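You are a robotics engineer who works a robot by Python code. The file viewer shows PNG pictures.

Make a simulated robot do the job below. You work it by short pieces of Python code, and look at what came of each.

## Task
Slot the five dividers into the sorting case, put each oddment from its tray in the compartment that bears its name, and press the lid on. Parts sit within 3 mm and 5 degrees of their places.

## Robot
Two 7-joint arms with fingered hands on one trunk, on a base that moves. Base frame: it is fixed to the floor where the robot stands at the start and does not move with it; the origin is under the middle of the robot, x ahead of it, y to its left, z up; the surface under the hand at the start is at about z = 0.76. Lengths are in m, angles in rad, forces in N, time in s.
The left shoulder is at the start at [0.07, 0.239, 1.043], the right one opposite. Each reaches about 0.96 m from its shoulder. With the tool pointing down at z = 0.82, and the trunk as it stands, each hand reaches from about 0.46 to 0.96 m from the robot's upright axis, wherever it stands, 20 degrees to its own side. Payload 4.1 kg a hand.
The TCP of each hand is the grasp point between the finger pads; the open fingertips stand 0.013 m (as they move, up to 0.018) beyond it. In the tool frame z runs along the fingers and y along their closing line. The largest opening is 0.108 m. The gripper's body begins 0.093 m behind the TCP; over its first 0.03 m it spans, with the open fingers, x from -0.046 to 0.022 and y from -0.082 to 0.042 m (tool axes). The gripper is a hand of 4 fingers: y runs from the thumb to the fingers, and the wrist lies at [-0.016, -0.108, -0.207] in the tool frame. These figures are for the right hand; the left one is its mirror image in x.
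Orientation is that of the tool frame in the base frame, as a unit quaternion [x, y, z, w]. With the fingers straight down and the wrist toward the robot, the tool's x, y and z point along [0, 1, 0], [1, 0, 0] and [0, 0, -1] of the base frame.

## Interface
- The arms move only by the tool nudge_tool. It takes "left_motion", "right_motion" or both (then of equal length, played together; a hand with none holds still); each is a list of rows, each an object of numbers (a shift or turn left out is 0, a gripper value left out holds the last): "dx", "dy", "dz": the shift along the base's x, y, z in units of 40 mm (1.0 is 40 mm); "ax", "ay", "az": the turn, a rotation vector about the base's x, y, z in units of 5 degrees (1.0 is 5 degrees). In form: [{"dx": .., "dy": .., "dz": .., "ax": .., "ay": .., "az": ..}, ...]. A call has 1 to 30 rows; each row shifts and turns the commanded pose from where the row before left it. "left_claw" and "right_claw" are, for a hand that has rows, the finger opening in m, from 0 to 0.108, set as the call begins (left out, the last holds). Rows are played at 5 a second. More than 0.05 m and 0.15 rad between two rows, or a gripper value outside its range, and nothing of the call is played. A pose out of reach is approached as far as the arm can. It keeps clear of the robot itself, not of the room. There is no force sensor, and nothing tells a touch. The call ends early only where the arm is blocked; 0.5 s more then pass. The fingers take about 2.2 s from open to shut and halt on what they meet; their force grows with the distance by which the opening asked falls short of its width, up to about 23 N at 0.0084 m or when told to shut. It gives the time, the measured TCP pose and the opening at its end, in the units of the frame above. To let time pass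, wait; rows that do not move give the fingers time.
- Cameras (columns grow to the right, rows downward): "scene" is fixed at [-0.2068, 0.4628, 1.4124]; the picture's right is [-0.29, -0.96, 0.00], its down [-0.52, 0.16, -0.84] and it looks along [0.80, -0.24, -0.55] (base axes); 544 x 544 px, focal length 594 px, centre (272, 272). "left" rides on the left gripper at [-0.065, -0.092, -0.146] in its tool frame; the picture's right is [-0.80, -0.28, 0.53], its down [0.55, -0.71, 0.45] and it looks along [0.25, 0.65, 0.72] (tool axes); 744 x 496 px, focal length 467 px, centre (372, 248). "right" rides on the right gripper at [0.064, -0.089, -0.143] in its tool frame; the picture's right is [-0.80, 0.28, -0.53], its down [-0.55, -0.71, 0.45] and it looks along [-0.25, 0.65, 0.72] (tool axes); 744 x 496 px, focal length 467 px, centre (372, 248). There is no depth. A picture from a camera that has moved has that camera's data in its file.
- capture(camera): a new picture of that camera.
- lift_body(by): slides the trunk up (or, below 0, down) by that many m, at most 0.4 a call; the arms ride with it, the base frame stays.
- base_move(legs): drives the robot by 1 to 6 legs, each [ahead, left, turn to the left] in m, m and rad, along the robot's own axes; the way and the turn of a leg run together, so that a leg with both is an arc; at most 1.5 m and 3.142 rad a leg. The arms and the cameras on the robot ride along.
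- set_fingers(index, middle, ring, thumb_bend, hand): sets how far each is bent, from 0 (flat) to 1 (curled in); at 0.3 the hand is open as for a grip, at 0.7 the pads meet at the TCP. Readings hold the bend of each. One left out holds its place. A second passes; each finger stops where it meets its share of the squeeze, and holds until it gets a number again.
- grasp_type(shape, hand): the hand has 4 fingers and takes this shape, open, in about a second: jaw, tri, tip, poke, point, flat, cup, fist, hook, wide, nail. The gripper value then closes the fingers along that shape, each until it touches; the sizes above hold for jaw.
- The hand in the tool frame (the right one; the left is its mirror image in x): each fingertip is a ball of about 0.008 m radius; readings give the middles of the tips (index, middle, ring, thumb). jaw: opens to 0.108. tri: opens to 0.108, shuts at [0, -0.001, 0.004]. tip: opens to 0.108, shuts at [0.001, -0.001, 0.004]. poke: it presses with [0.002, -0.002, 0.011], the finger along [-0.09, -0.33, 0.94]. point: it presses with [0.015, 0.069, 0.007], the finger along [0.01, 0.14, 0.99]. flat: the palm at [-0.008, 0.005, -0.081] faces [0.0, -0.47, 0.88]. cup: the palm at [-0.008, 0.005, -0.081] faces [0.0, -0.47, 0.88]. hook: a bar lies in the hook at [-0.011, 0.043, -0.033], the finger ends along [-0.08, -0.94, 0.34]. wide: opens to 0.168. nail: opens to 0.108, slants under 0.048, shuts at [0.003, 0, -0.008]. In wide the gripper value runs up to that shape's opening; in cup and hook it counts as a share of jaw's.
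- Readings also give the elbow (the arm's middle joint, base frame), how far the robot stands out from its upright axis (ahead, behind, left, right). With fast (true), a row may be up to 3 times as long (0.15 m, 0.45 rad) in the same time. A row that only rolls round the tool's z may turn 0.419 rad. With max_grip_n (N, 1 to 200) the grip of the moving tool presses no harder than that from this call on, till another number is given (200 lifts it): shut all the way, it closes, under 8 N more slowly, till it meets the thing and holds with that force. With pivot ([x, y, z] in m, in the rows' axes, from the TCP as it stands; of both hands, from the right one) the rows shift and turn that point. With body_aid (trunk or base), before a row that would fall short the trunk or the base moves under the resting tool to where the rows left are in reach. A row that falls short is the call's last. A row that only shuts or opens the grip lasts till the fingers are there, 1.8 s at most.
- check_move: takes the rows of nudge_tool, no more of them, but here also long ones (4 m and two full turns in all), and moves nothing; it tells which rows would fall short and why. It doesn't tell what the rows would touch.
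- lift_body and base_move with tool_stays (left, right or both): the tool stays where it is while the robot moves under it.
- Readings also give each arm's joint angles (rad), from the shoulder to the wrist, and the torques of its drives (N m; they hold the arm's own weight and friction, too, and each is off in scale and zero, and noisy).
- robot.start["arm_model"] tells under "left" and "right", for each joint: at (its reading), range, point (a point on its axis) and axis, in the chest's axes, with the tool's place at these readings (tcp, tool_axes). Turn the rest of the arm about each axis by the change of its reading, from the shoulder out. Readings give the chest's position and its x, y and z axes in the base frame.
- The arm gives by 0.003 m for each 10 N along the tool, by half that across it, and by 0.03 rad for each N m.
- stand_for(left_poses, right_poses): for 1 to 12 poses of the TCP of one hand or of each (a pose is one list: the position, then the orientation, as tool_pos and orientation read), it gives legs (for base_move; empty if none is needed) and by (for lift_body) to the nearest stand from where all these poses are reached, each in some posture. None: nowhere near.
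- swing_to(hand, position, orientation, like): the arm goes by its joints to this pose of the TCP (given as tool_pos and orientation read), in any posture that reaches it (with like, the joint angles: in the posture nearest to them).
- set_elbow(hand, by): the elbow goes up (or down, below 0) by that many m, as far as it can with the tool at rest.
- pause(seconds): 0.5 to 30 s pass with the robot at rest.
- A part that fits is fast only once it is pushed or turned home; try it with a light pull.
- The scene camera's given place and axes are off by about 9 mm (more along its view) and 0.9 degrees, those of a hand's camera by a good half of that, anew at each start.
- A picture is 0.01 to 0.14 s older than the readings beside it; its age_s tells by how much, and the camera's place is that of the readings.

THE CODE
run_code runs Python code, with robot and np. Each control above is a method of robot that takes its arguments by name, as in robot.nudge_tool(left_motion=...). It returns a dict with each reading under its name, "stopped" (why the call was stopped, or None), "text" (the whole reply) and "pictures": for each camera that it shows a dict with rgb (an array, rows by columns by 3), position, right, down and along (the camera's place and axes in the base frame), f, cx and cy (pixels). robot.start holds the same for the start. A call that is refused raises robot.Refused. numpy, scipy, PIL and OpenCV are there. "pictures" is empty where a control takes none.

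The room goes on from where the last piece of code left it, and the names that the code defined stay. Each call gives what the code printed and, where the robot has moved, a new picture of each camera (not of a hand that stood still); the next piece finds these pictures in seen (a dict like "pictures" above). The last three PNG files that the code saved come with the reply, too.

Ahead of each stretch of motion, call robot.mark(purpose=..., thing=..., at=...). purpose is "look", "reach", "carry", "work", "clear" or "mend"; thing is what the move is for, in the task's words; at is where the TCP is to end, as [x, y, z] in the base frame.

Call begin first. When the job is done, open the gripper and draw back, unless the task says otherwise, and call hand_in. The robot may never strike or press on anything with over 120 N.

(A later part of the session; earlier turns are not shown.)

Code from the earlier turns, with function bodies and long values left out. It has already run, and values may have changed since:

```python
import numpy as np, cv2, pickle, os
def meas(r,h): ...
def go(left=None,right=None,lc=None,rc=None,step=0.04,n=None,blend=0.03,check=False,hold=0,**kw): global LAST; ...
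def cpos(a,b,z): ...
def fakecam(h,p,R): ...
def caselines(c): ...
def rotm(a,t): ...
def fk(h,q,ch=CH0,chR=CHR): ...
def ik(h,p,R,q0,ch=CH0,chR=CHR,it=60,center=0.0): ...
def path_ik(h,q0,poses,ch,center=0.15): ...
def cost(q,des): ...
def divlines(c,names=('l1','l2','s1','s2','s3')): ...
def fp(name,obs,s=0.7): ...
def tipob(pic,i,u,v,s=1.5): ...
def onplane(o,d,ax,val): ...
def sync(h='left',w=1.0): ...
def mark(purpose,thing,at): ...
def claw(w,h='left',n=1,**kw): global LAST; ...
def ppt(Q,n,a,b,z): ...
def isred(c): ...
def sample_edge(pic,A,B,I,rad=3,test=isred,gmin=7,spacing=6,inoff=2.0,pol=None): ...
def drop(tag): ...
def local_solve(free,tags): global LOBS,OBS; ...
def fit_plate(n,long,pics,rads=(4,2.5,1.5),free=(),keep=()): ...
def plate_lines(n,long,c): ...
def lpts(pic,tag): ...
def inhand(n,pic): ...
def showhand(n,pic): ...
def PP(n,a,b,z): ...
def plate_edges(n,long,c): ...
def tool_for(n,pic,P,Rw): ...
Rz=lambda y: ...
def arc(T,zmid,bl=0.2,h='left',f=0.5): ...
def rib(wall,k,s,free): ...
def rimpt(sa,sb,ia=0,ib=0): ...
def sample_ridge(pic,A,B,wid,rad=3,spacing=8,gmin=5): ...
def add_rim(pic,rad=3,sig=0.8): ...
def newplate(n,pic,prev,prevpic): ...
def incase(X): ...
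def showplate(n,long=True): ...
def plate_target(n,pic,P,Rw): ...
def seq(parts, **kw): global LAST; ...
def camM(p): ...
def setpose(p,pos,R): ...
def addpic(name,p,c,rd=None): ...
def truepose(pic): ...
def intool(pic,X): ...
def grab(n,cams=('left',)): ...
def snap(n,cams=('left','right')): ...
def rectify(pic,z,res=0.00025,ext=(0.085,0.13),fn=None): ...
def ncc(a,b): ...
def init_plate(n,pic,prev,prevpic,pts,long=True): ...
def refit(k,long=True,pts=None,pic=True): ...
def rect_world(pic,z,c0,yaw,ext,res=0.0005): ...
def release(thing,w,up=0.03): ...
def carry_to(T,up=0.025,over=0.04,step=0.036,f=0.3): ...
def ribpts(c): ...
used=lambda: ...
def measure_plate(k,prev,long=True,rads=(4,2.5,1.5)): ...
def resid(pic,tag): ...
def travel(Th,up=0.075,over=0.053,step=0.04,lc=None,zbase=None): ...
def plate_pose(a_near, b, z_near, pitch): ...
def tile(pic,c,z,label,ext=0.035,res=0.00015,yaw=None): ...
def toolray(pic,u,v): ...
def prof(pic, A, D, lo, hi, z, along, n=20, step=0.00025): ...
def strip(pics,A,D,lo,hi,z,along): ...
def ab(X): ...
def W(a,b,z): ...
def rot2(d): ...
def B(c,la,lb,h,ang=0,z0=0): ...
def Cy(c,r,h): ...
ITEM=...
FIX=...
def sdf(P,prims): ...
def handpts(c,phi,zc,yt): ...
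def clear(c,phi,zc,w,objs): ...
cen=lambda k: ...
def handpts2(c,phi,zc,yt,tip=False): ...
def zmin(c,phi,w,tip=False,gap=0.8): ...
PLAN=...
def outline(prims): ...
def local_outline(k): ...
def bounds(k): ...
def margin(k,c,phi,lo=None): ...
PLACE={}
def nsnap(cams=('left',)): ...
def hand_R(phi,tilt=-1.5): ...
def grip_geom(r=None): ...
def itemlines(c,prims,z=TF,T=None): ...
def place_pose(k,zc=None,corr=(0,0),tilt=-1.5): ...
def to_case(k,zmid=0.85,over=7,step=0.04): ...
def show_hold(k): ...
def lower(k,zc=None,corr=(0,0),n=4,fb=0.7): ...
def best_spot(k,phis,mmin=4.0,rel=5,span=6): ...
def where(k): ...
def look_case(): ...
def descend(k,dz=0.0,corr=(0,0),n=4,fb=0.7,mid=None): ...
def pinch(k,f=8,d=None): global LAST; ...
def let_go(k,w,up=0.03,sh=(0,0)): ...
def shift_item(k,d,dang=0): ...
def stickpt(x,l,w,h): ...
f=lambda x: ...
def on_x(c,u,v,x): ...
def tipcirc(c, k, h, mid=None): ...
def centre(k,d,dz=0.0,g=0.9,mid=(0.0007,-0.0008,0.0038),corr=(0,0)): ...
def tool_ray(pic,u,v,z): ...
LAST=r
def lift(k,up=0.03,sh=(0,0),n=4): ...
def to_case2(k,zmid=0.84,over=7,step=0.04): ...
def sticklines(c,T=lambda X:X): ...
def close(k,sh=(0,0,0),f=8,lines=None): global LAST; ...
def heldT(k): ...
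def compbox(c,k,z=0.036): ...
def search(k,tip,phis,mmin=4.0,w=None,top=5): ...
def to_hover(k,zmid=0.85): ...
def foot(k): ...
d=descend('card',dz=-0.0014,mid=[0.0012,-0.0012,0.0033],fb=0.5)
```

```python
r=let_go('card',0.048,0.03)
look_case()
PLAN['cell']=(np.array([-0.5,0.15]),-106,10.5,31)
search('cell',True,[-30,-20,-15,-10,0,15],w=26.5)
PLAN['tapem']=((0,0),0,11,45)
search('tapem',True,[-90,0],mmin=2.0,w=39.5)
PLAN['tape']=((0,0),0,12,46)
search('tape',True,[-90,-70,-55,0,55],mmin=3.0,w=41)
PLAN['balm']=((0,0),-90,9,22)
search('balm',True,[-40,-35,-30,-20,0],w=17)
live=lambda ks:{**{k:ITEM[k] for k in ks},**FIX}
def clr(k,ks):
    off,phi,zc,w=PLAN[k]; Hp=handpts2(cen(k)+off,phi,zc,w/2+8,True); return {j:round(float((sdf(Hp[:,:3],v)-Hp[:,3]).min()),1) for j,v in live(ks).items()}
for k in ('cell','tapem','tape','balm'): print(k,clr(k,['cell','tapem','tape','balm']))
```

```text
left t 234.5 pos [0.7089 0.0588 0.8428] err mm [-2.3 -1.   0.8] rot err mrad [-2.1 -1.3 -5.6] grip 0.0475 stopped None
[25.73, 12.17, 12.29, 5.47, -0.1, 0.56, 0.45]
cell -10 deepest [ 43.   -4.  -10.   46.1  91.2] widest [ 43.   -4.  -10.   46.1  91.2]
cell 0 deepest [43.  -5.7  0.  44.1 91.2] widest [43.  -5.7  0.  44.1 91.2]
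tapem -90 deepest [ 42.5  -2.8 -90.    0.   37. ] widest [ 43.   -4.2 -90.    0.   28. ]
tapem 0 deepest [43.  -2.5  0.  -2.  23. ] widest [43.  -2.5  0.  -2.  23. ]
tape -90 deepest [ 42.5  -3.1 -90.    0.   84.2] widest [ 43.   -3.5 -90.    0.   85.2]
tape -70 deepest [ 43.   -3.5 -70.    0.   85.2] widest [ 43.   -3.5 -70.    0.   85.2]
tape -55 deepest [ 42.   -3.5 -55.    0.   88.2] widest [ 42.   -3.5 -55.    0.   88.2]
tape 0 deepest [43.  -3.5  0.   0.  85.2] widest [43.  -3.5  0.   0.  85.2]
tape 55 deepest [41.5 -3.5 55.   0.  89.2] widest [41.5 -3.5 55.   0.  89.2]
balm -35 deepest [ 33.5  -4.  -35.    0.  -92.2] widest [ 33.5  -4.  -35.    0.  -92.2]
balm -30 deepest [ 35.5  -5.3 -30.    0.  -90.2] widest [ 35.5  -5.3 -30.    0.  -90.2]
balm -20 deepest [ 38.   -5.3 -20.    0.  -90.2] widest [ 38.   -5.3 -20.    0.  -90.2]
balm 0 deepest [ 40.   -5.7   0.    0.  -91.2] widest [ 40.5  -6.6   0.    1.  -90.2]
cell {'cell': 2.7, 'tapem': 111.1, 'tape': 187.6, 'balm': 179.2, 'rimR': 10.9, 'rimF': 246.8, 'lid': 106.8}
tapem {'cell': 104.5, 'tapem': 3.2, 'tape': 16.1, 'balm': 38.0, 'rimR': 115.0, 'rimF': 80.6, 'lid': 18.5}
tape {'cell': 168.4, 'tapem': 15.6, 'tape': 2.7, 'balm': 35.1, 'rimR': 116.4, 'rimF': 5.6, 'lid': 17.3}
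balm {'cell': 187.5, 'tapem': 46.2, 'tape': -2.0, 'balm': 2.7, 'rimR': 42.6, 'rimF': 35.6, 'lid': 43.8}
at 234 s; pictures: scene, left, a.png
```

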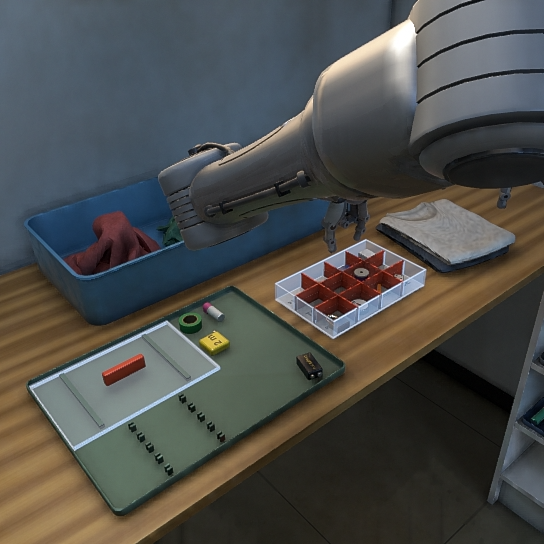

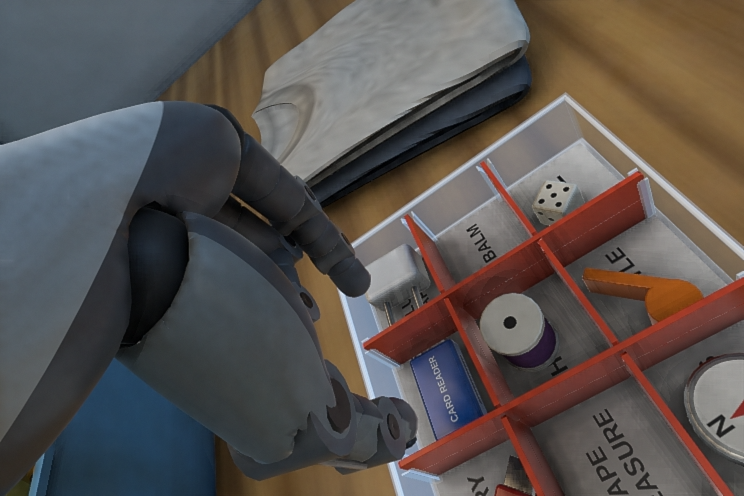

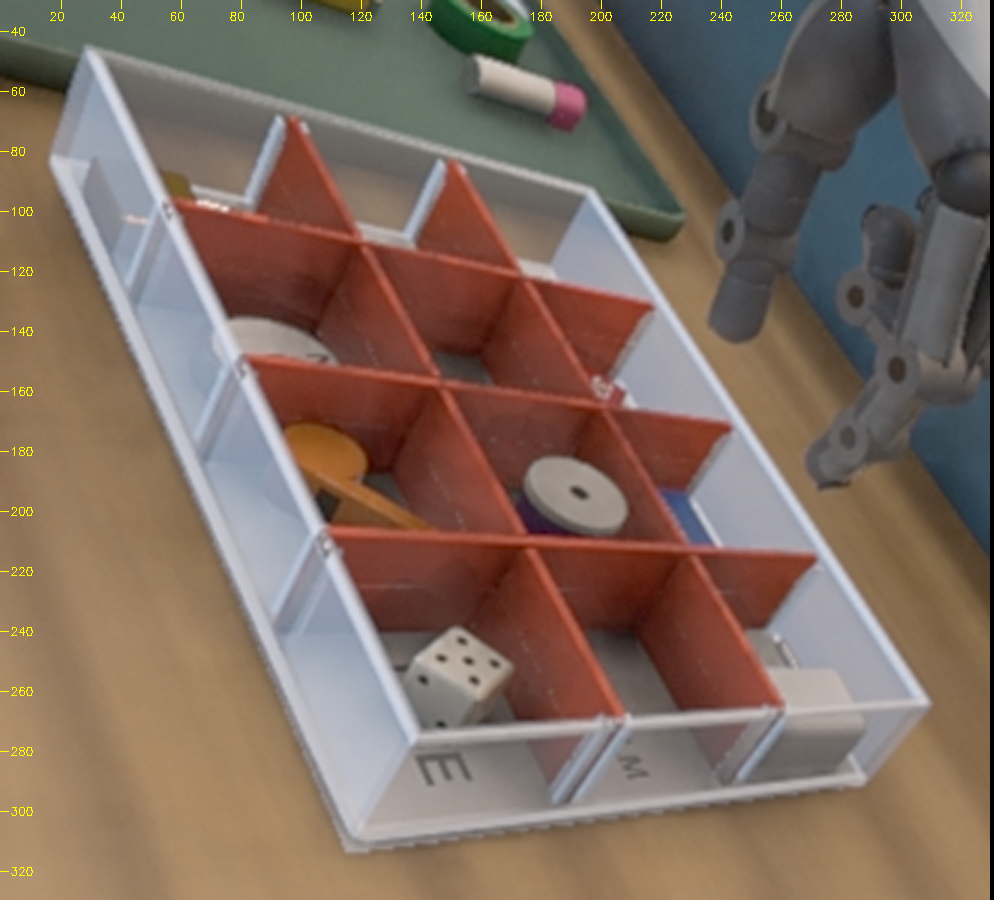

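```python
PLACE['cell']=(0,np.array([45.0,91.2]),5.7,43.0); PLACE['tapem']=(-90,np.array([0,28.0]),4.2,43.0); PLACE['tape']=(0,np.array([0,87.0]),3.5,43.0); PLACE['balm']=(-30,np.array([0,-90.2]),5.3,36.0)
print(zmin(PLACE['cell'][1],0,26.5,True),zmin(PLACE['tape'][1],0,41,True))
to_hover('cell',zmid=0.848)
```

```text
42.5 42.5
left t 237.8 pos [0.4673 0.2154 0.8016] err mm [-3.2 -0.   0.6] rot err mrad [-2.   1.5  1. ] grip 0.0304 stopped None
[[-0.0006, 0.0233, 0.0044], [0.0086, -0.0039, -0.0497], [0.0268, -0.0063, -0.059], [0.0027, -0.0244, 0.0035]]
at 238 s; pictures: scene, left, a.png
```

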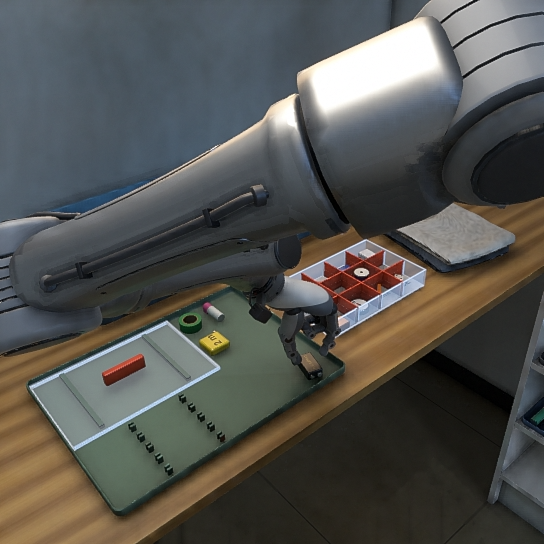

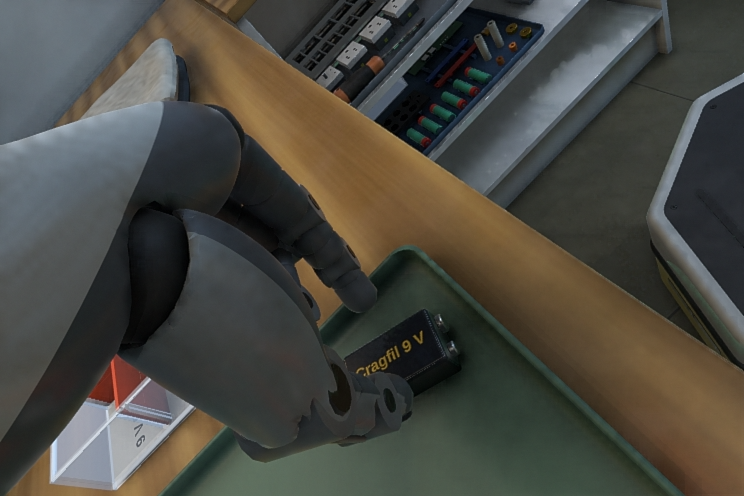

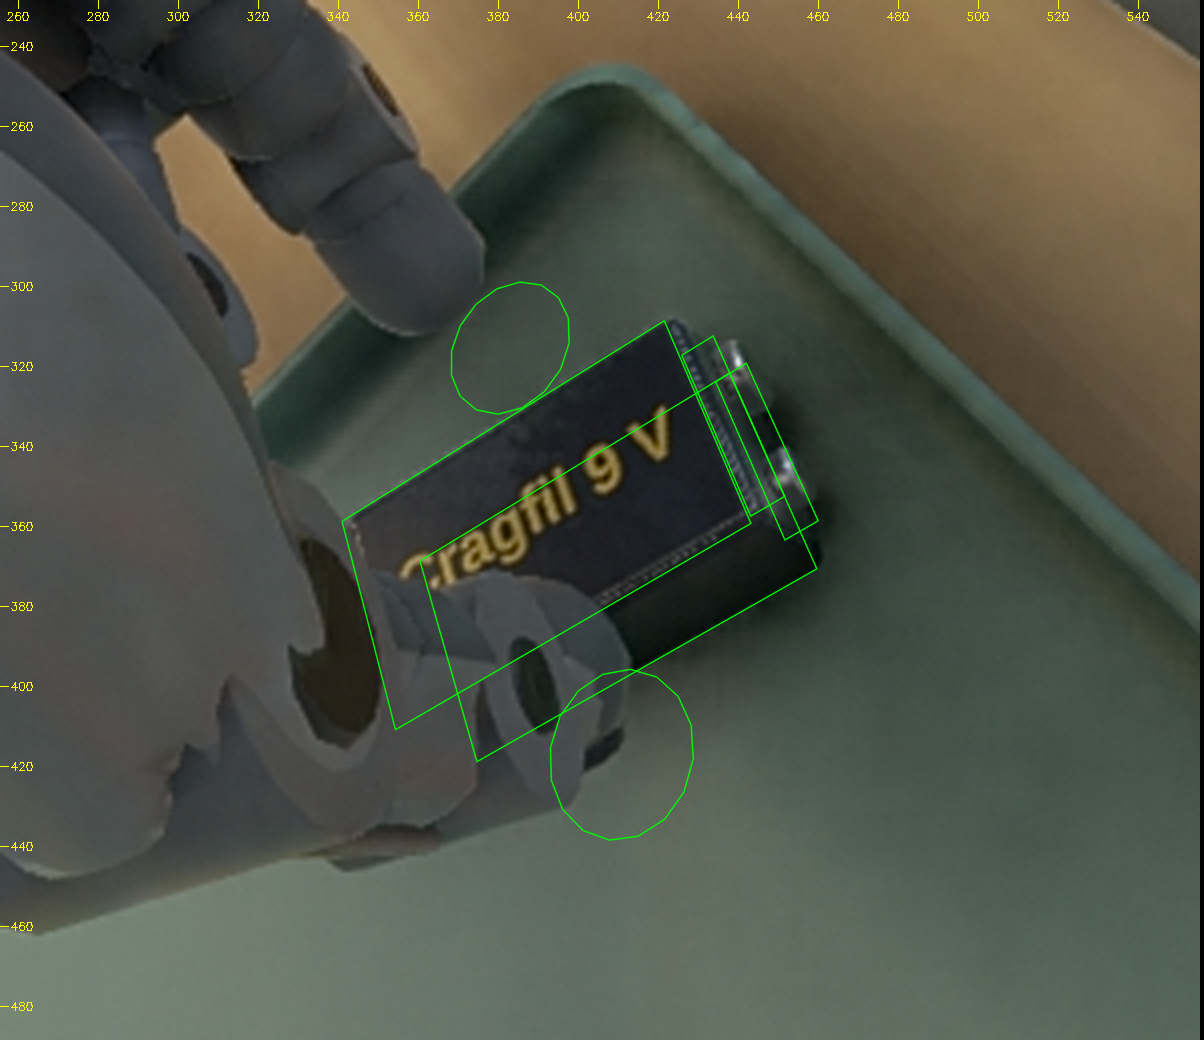

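```python
shift_item('cell',(-0.8,0.2))
d=descend('cell',mid=[0.0004,-0.0012,0.0036],fb=0.55)
if np.linalg.norm(d)<2.5:
    close('cell',(-0.6*d[0],-0.6*d[1],0) if np.linalg.norm(d)>1.3 else (0,0,0),f=12)
    if 0.017<LAST['left_grip_width']<0.028: to_case('cell',zmid=0.84,step=0.036); where('cell'); foot('cell')
```

```text
left t 238.9 pos [0.4689 0.2131 0.7791] err mm [-2.3 -1.1  0.6] rot err mrad [-2.   1.5  1. ] grip 0.0304 stopped None
pinch off by [-0.9 -0.8] height 11.0
left t 240.2 pos [0.4689 0.213  0.7793] err mm [-2.3 -1.2  0.8] rot err mrad [-2.   1.5  1. ] grip 0.0223 stopped None
[[0.0003, 0.0188, 0.0042], [0.0091, -0.0036, -0.0576], [0.0272, -0.0067, -0.0665], [0.0013, -0.0188, 0.003]] [13.83, 18.6, 11.55, 6.69, -0.03, 0.54, 0.47]
left t 245.7 pos [0.6543 0.1671 0.8216] err mm [-3.1 -2.2 -0.2] rot err mrad [ 4.9 -7.4 -6.4] grip 0.0223 stopped None
[[-0.0007, 0.0193, 0.0037], [0.0092, -0.0022, -0.0638], [0.0275, -0.0046, -0.0702], [0.0006, -0.0183, 0.0034]]
pinch at [41.8 89.5] want [45.  91.2] height over floor 52.5
outline a 26.4 51.7 b 66.2 113.1 bounds ((25.9, 74.3), (61.1, 119.4))
at 246 s; pictures: scene, left, a.png
```

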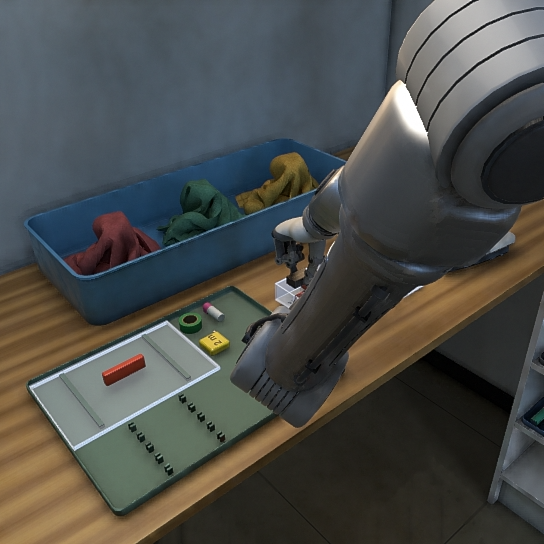

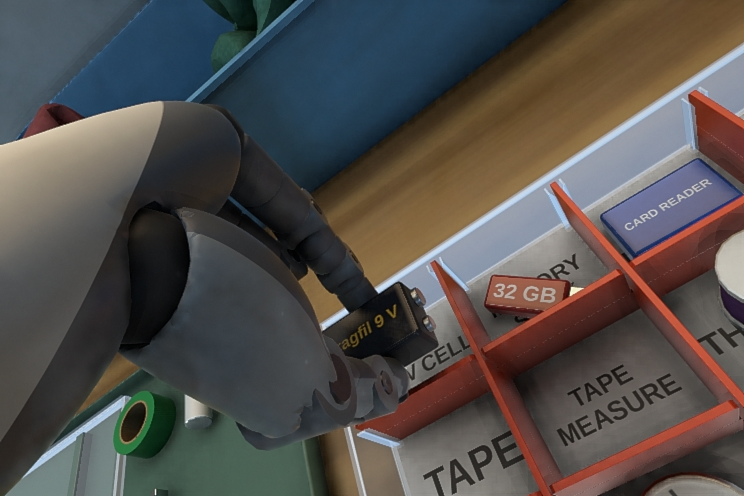

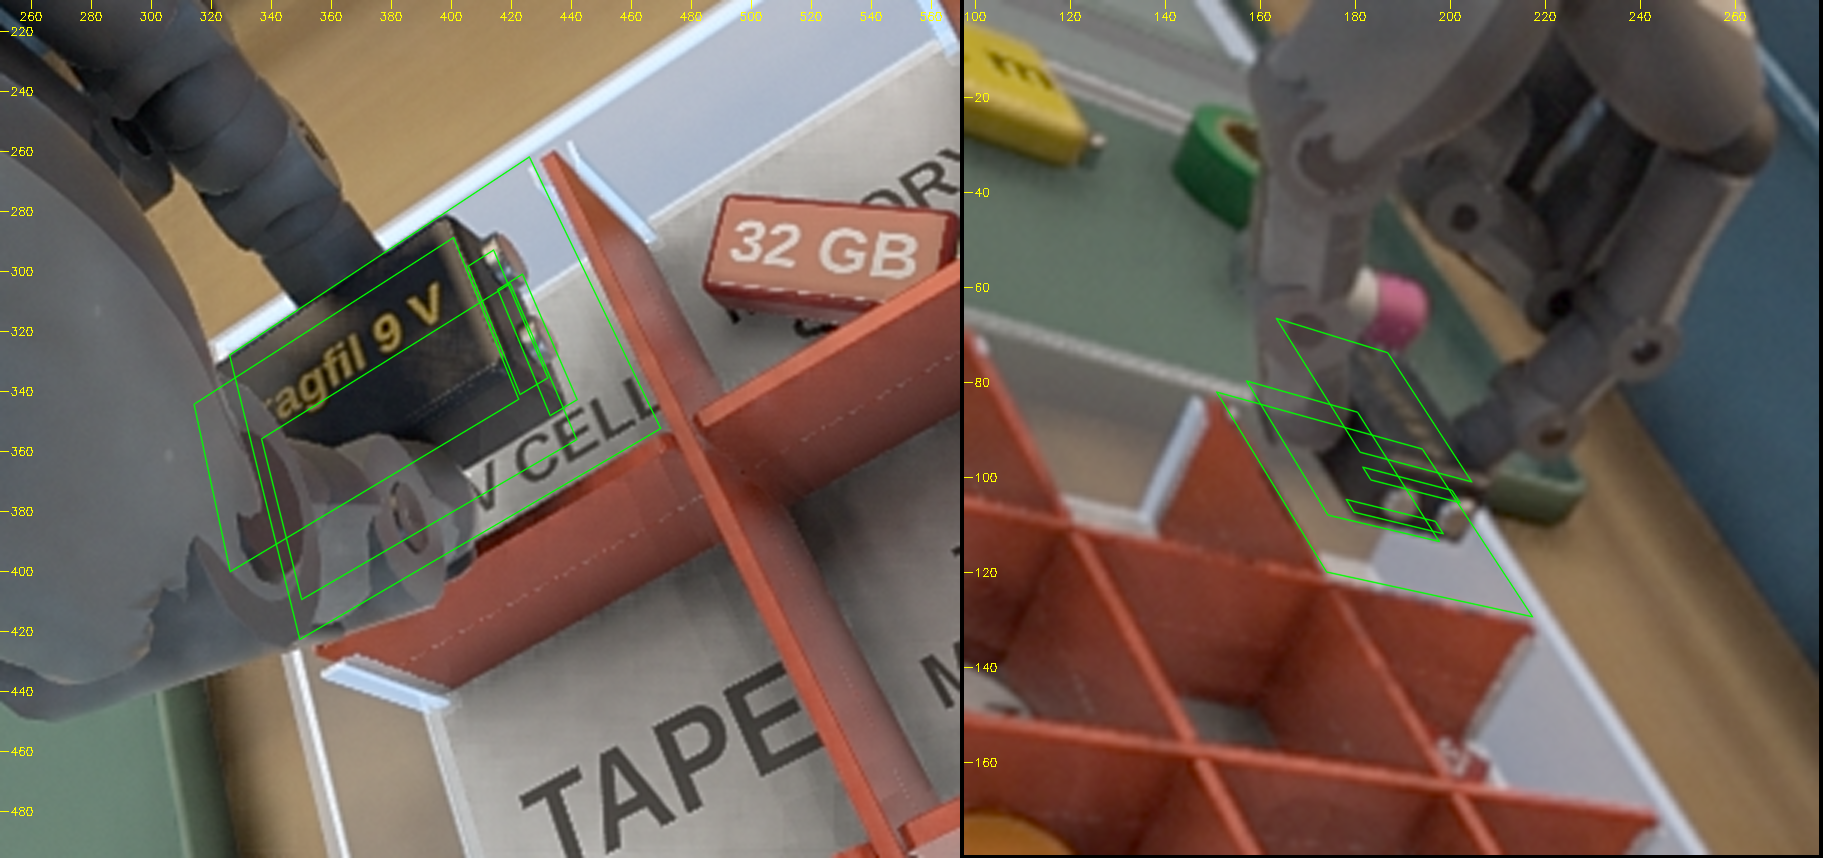

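```python
shift_item('cell',2.7*rot2(-106)[0])
PLACE['cell']=(0,np.array([45.5,90.6]),5.7,43.0)
lower('cell',n=3,fb=0.7); foot('cell')
```

```text
left t 246.8 pos [0.6576 0.1688 0.8133] err mm [-2.  -2.3  1.2] rot err mrad [ 4.9 -7.4 -6.4] grip 0.0224 stopped None
pinch at [45.5 89.8] height over floor 44.2
[[-0.0007, 0.0193, 0.0037], [0.0092, -0.0022, -0.0638], [0.0275, -0.0046, -0.0702], [0.0006, -0.0183, 0.0034]]
outline a 32.8 58.1 b 66.4 113.3 bounds ((25.9, 74.3), (61.1, 119.4))
at 247 s; pictures: scene, left, a.png
```

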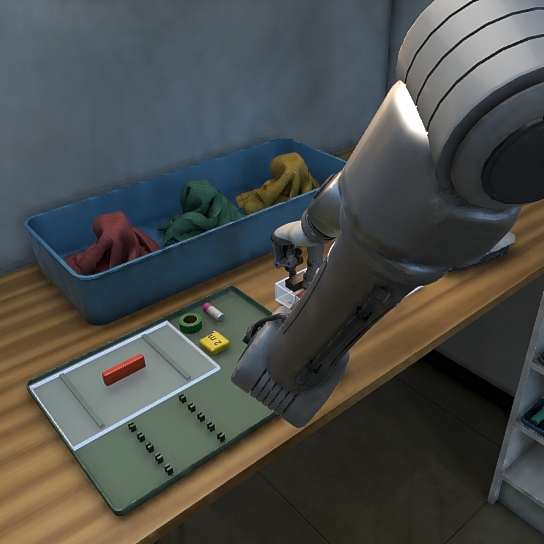

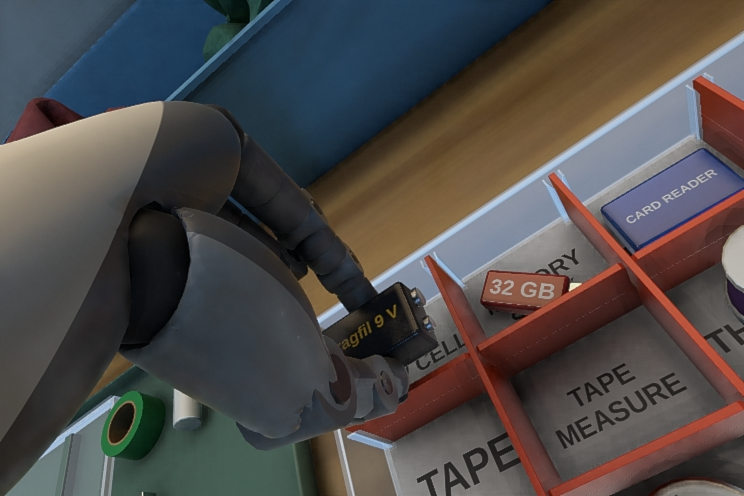

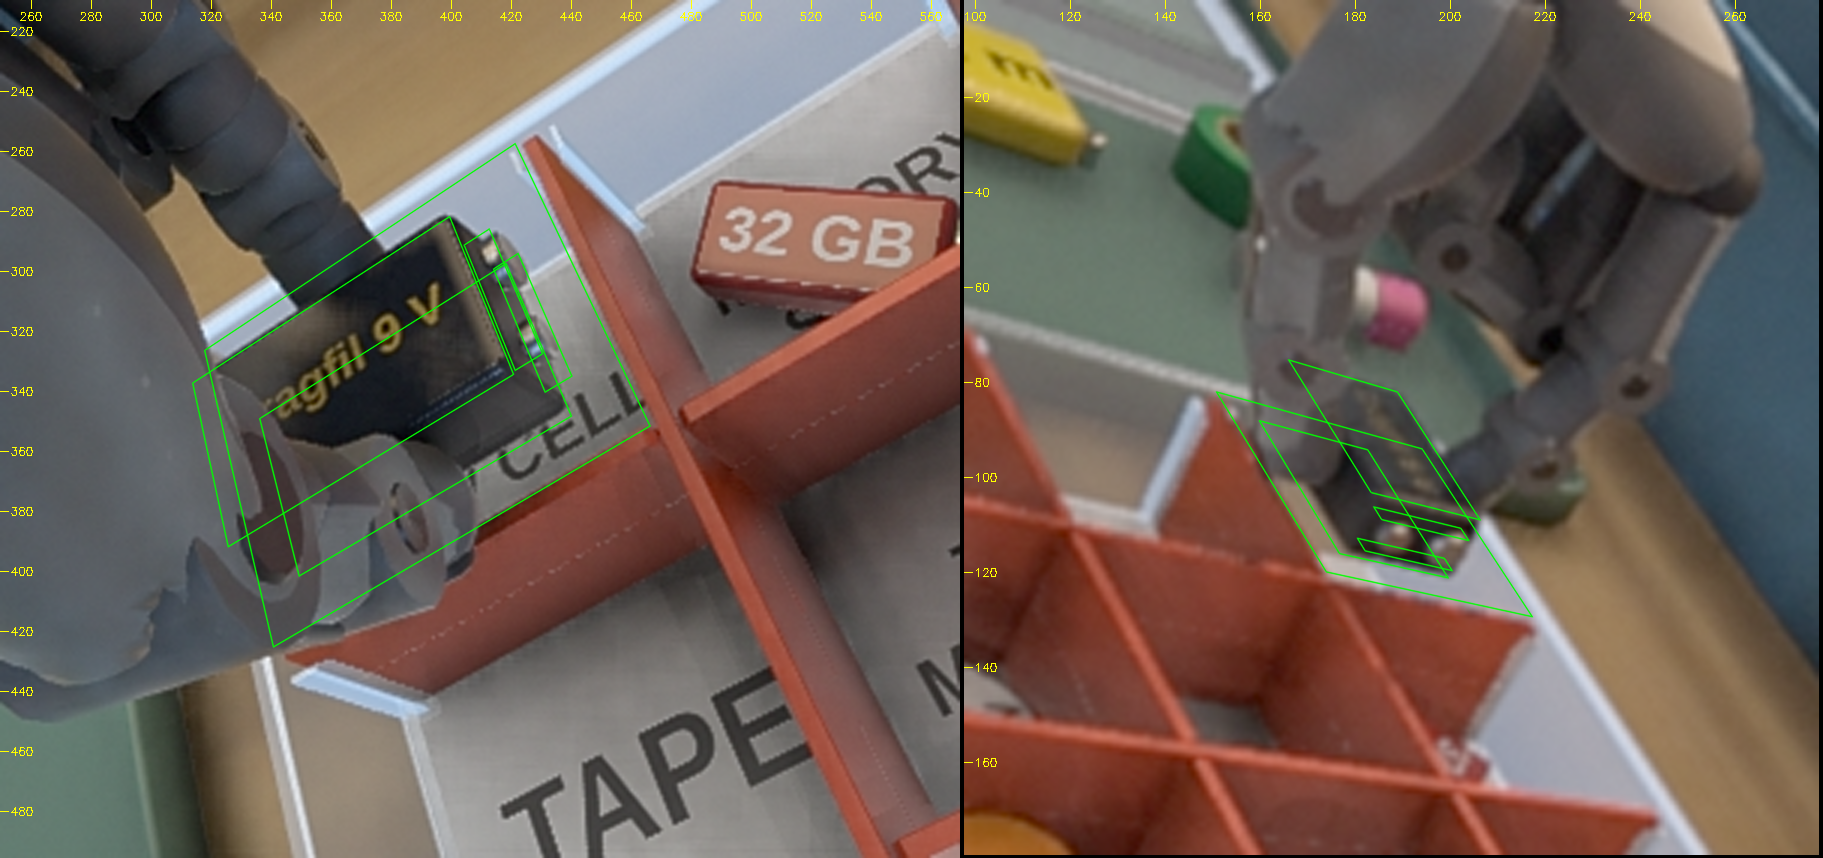

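```python
r=let_go('cell',0.031,0.03,sh=(0.5,0.5))
look_case()
```

```text
left t 249.0 pos [0.655  0.1699 0.843 ] err mm [-4.8 -1.9  0.9] rot err mrad [ 3.2 -6.3 -5.3] grip 0.032 stopped None
[17.77, 6.2, 7.54, 9.69, -0.68, 0.32, 0.42]
at 249 s; pictures: scene, left, a.png
```

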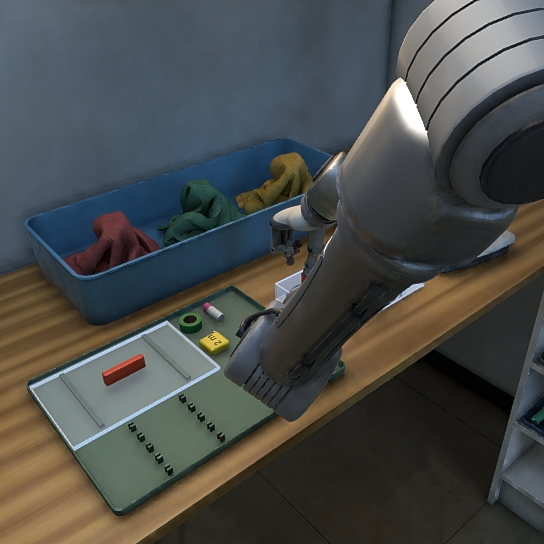

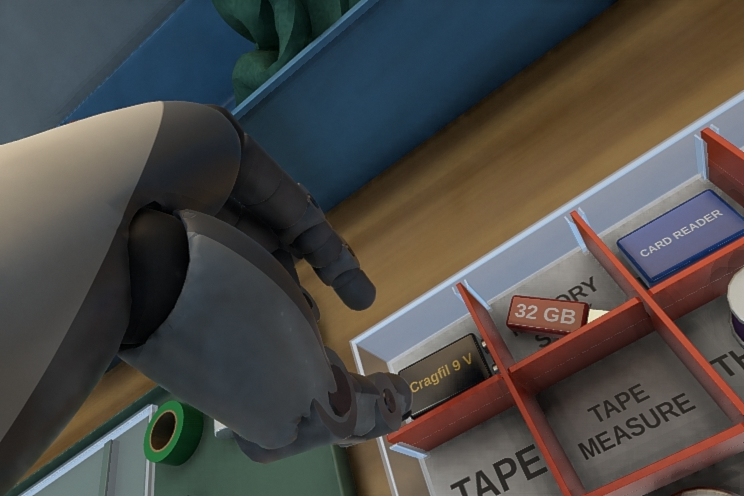

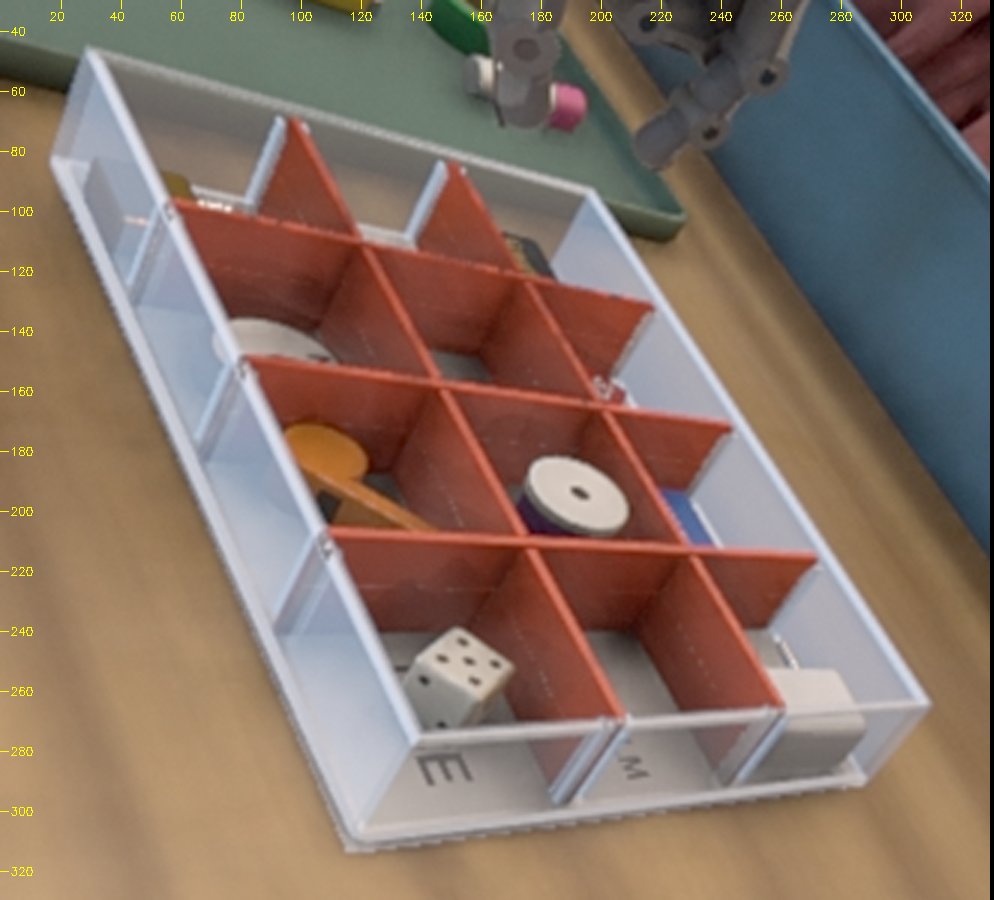

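```python
PLACE['tapem']=(-90,np.array([0,30.5]),4.2,zmin(np.array([0,30.5]),-90,39.5,True)+0.5); print(PLACE['tapem'])
to_hover('tapem',zmid=0.846)
```

```text
(-90, array([ 0. , 30.5]), 4.2, np.float64(43.0))
left t 251.1 pos [0.5679 0.3462 0.8026] err mm [-4.1  0.1  0.6] rot err mrad [ 2.1 -8.  -5.4] grip 0.0439 stopped None
[[-0.0003, 0.0297, 0.0036], [0.0093, -0.0037, -0.051], [0.0266, -0.0074, -0.0602], [0.0036, -0.0298, 0.0034]]
at 251 s; pictures: scene, left, a.png
```

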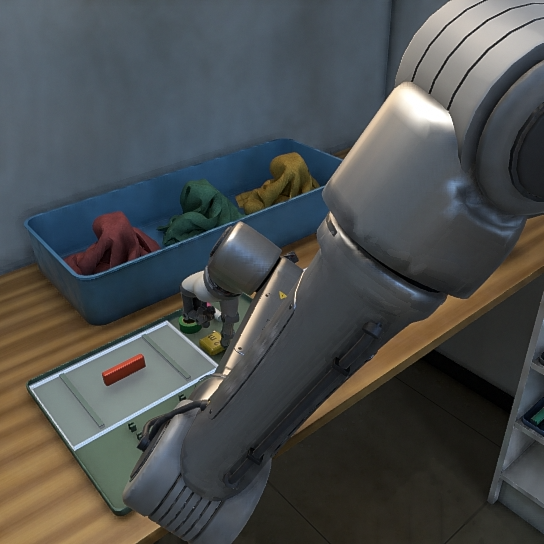

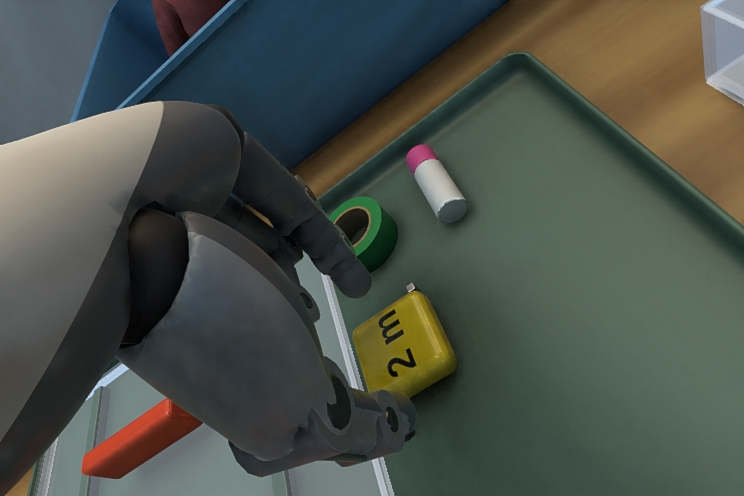

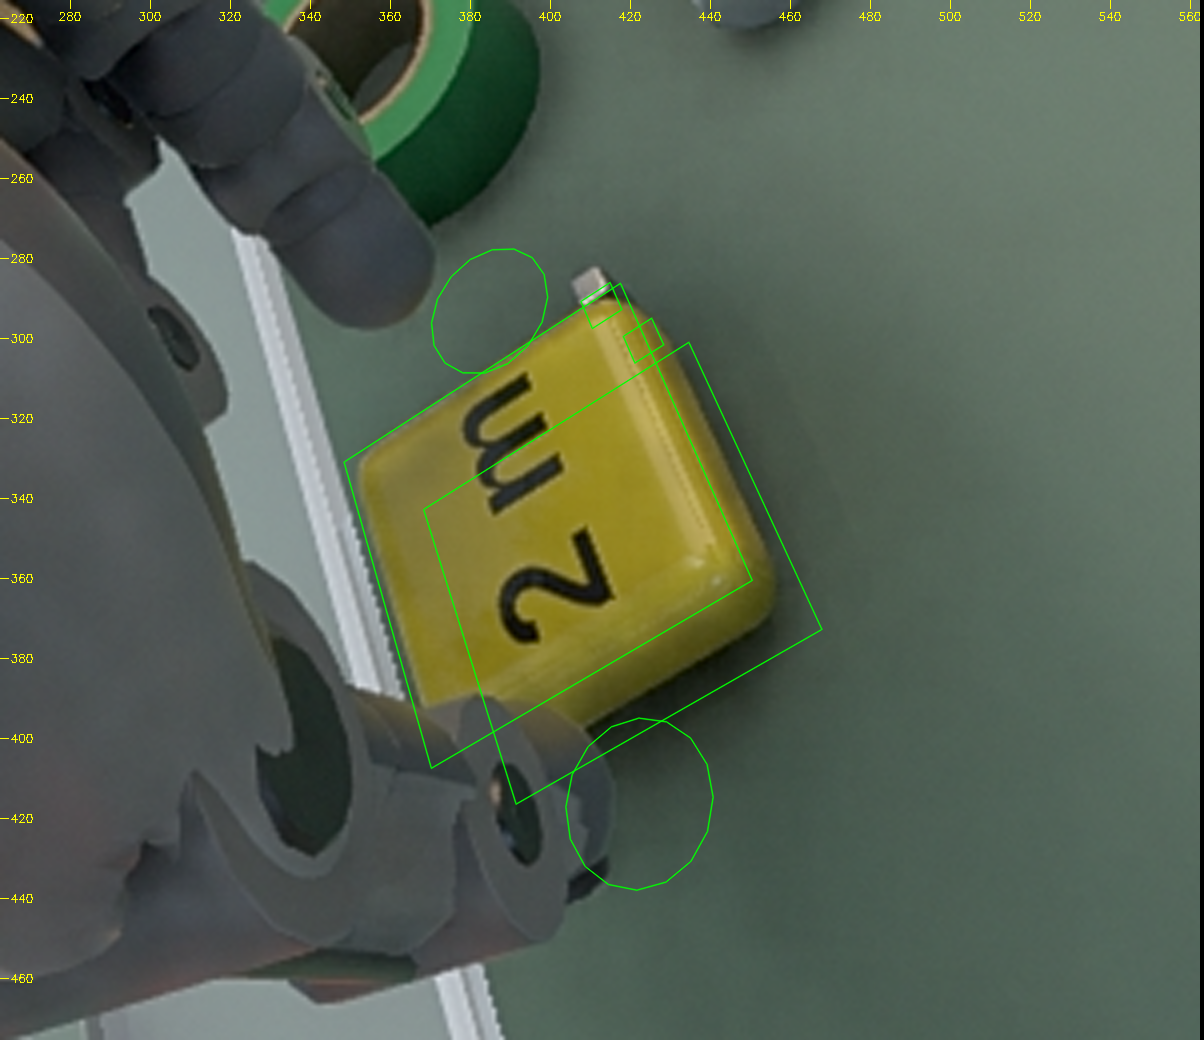

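```python
shift_item('tapem',(1.3,0.2)); t=ITEM['tapem'][1]; ITEM['tapem'][1]=(t[0],t[1]+[1.5,0],2.5,2.0,6,10,0)
PLAN['tapem']=((0,0),0,9.8,45); PLACE['tapem']=(-90,np.array([0,31.5]),4.2,43.0)
d=descend('tapem',mid=[0.001,-0.0008,0.0035],fb=0.7)
if np.linalg.norm(d)<2.8:
    close('tapem',(-0.6*d[0],-0.6*d[1],0) if np.linalg.norm(d)>1.3 else (0,0,0),f=10)
    if 0.030<LAST['left_grip_width']<0.041: to_case('tapem',zmid=0.84,step=0.038); where('tapem'); foot('tapem')
```

```text
left t 252.2 pos [0.5731 0.3449 0.7781] err mm [-4.  -1.2  0.5] rot err mrad [ 3.2 -6.3 -5.3] grip 0.0441 stopped None
pinch off by [-1.5 -0.7] height 10.1
left t 254.1 pos [0.5747 0.3451 0.7789] err mm [-3.  -1.7  1.3] rot err mrad [ 2.1 -8.  -5.4] grip 0.0362 stopped None
[[0.0, 0.0263, 0.0035], [0.0096, -0.0027, -0.0632], [0.0268, -0.0049, -0.0701], [0.0022, -0.0245, 0.0028]] [11.13, 14.42, 8.48, 9.59, -0.73, 0.4, 0.5]
left t 258.2 pos [0.6345 0.0963 0.8199] err mm [-3.3 -1.7 -0.7] rot err mrad [-7.3  3.8 -1.8] grip 0.0363 stopped None
[[0.0, 0.0263, 0.0035], [0.0091, -0.0016, -0.0645], [0.0274, -0.0046, -0.0712], [0.0022, -0.0245, 0.0028]]
pinch at [-3.7 31.2] want [ 0.  31.5] height over floor 51.2
outline a -22.0 16.6 b 8.4 52.1 bounds ((-23.5, 23.5), (1.2, 58.7))
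at 258 s; pictures: scene, left, a.png
```

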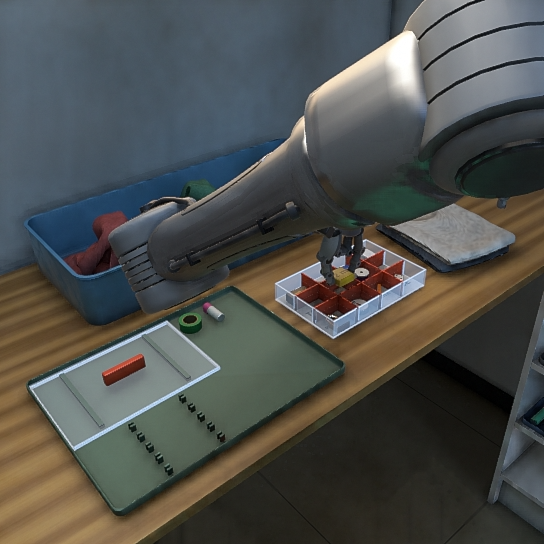

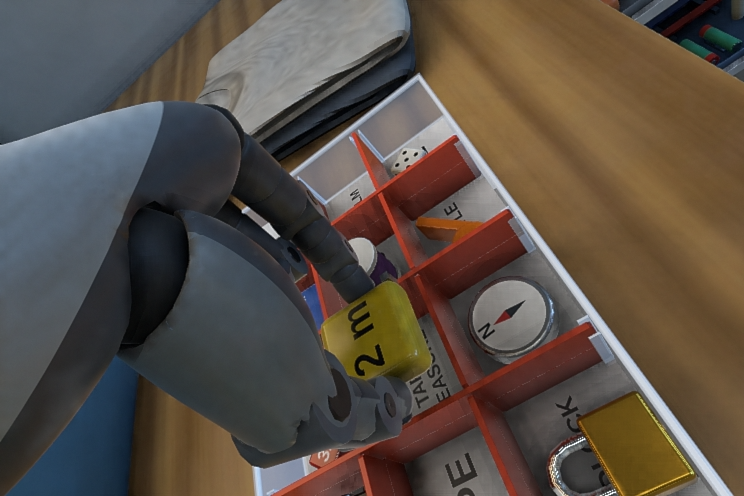

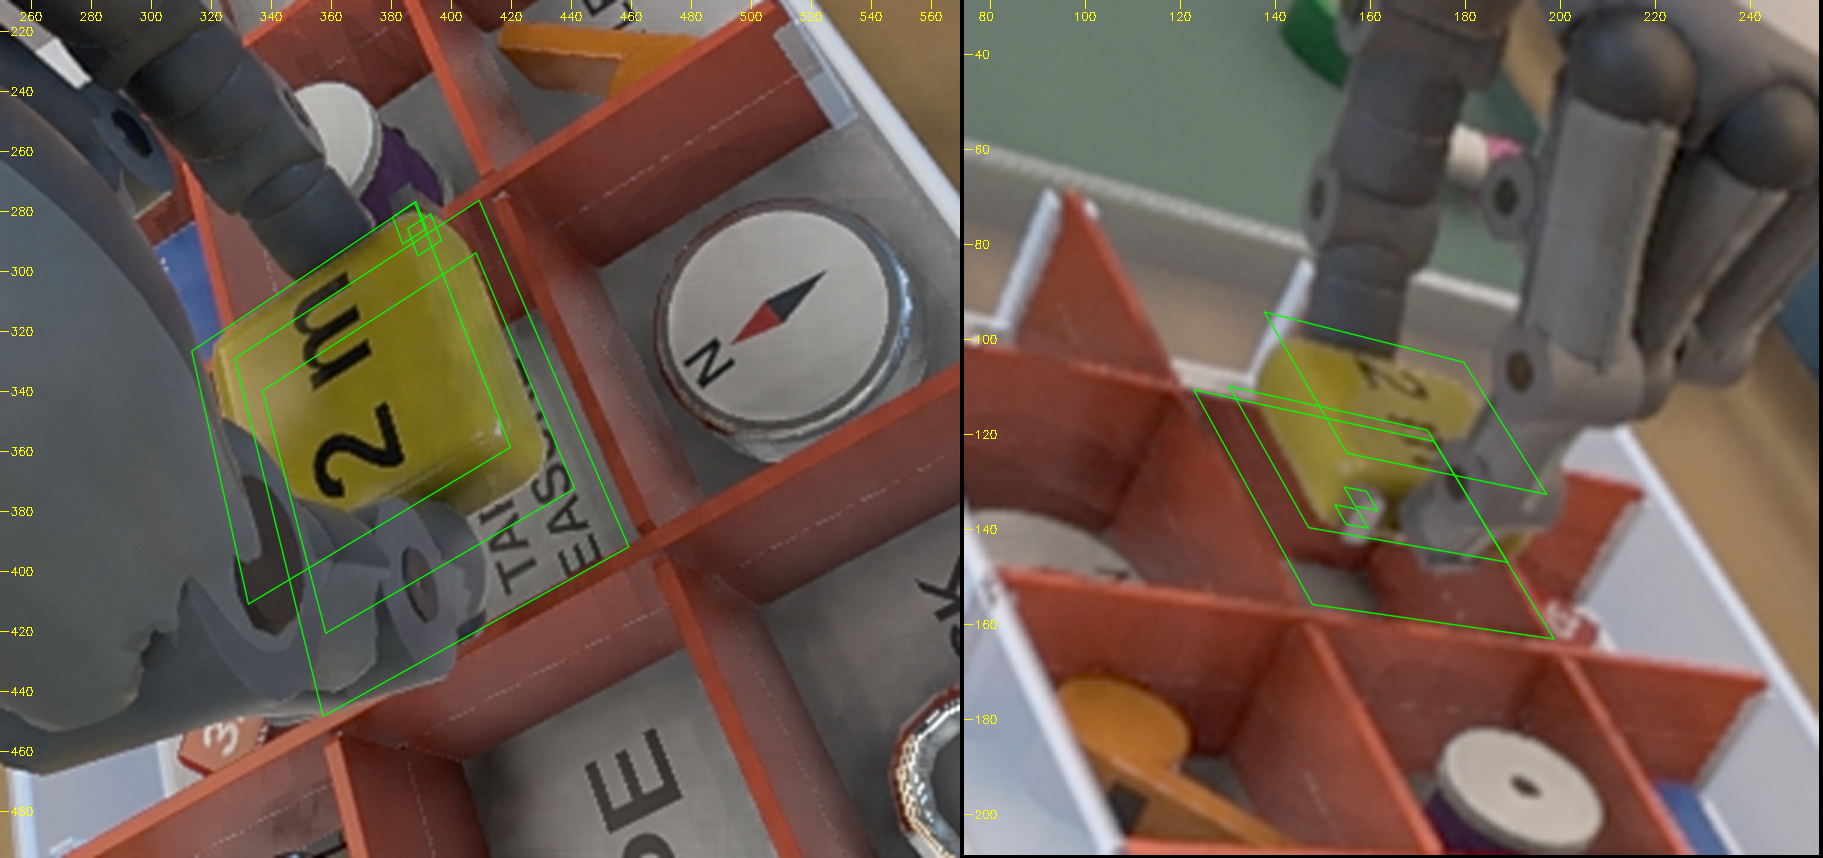

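```python
lower('tapem',n=3,fb=0.62); foot('tapem')
```

```text
left t 259.3 pos [0.6369 0.0976 0.8125] err mm [-2.9 -1.5  0.8] rot err mrad [-7.3  3.8 -1.8] grip 0.0369 stopped None
pinch at [-1.  31.4] height over floor 43.8
[[0.0, 0.0263, 0.0035], [0.0091, -0.0016, -0.0645], [0.0274, -0.0046, -0.0712], [0.0022, -0.0245, 0.0028]]
outline a -19.3 19.3 b 8.7 52.3 bounds ((-23.5, 23.5), (1.2, 58.7))
at 259 s; pictures: scene, left, a.png
```

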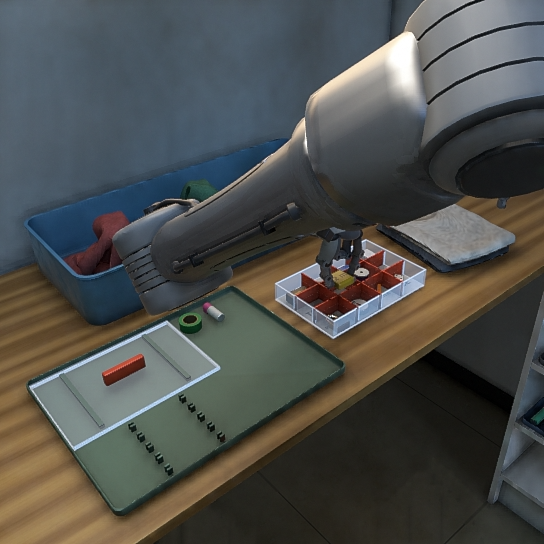

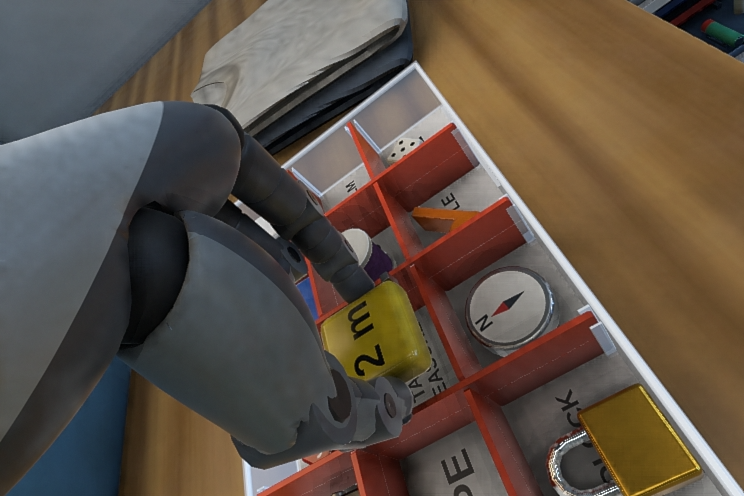

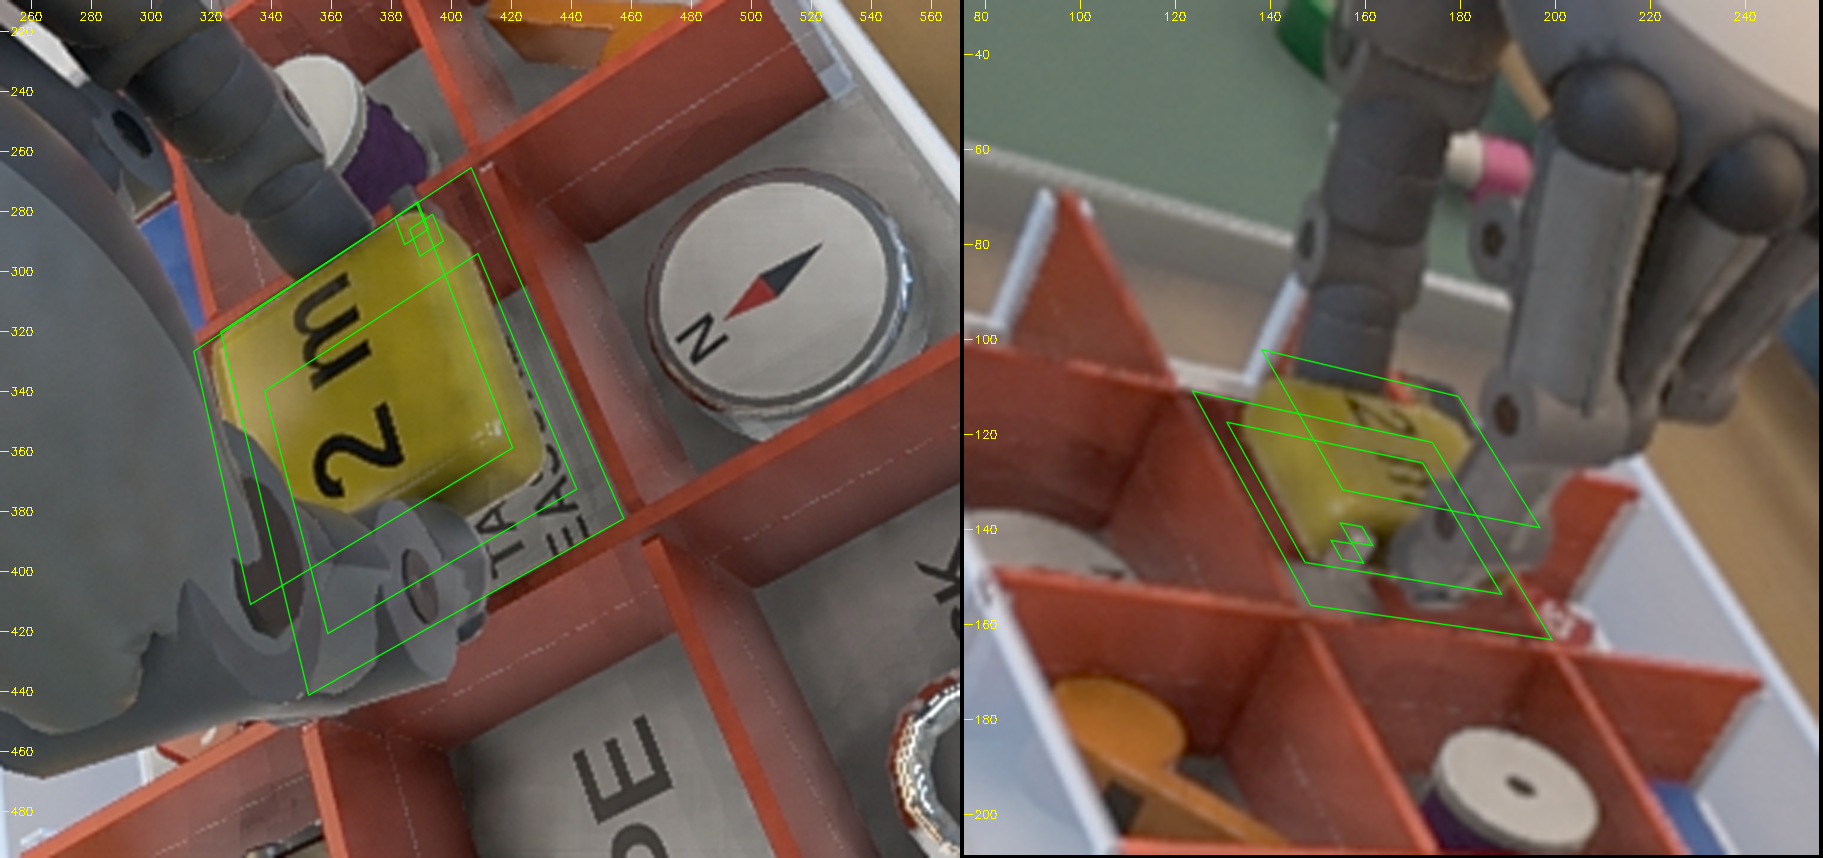

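```python
r=let_go('tapem',0.0455,0.031,sh=(-0.7,0))
look_case()
```

```text
left t 261.5 pos [0.6368 0.0983 0.8461] err mm [-2.4 -0.5  3.4] rot err mrad [-6.9  1.9  0.2] grip 0.0455 stopped None
[21.77, 12.97, 12.47, 6.37, -0.18, 0.57, 0.42]
at 262 s; pictures: scene, left, a.png
```

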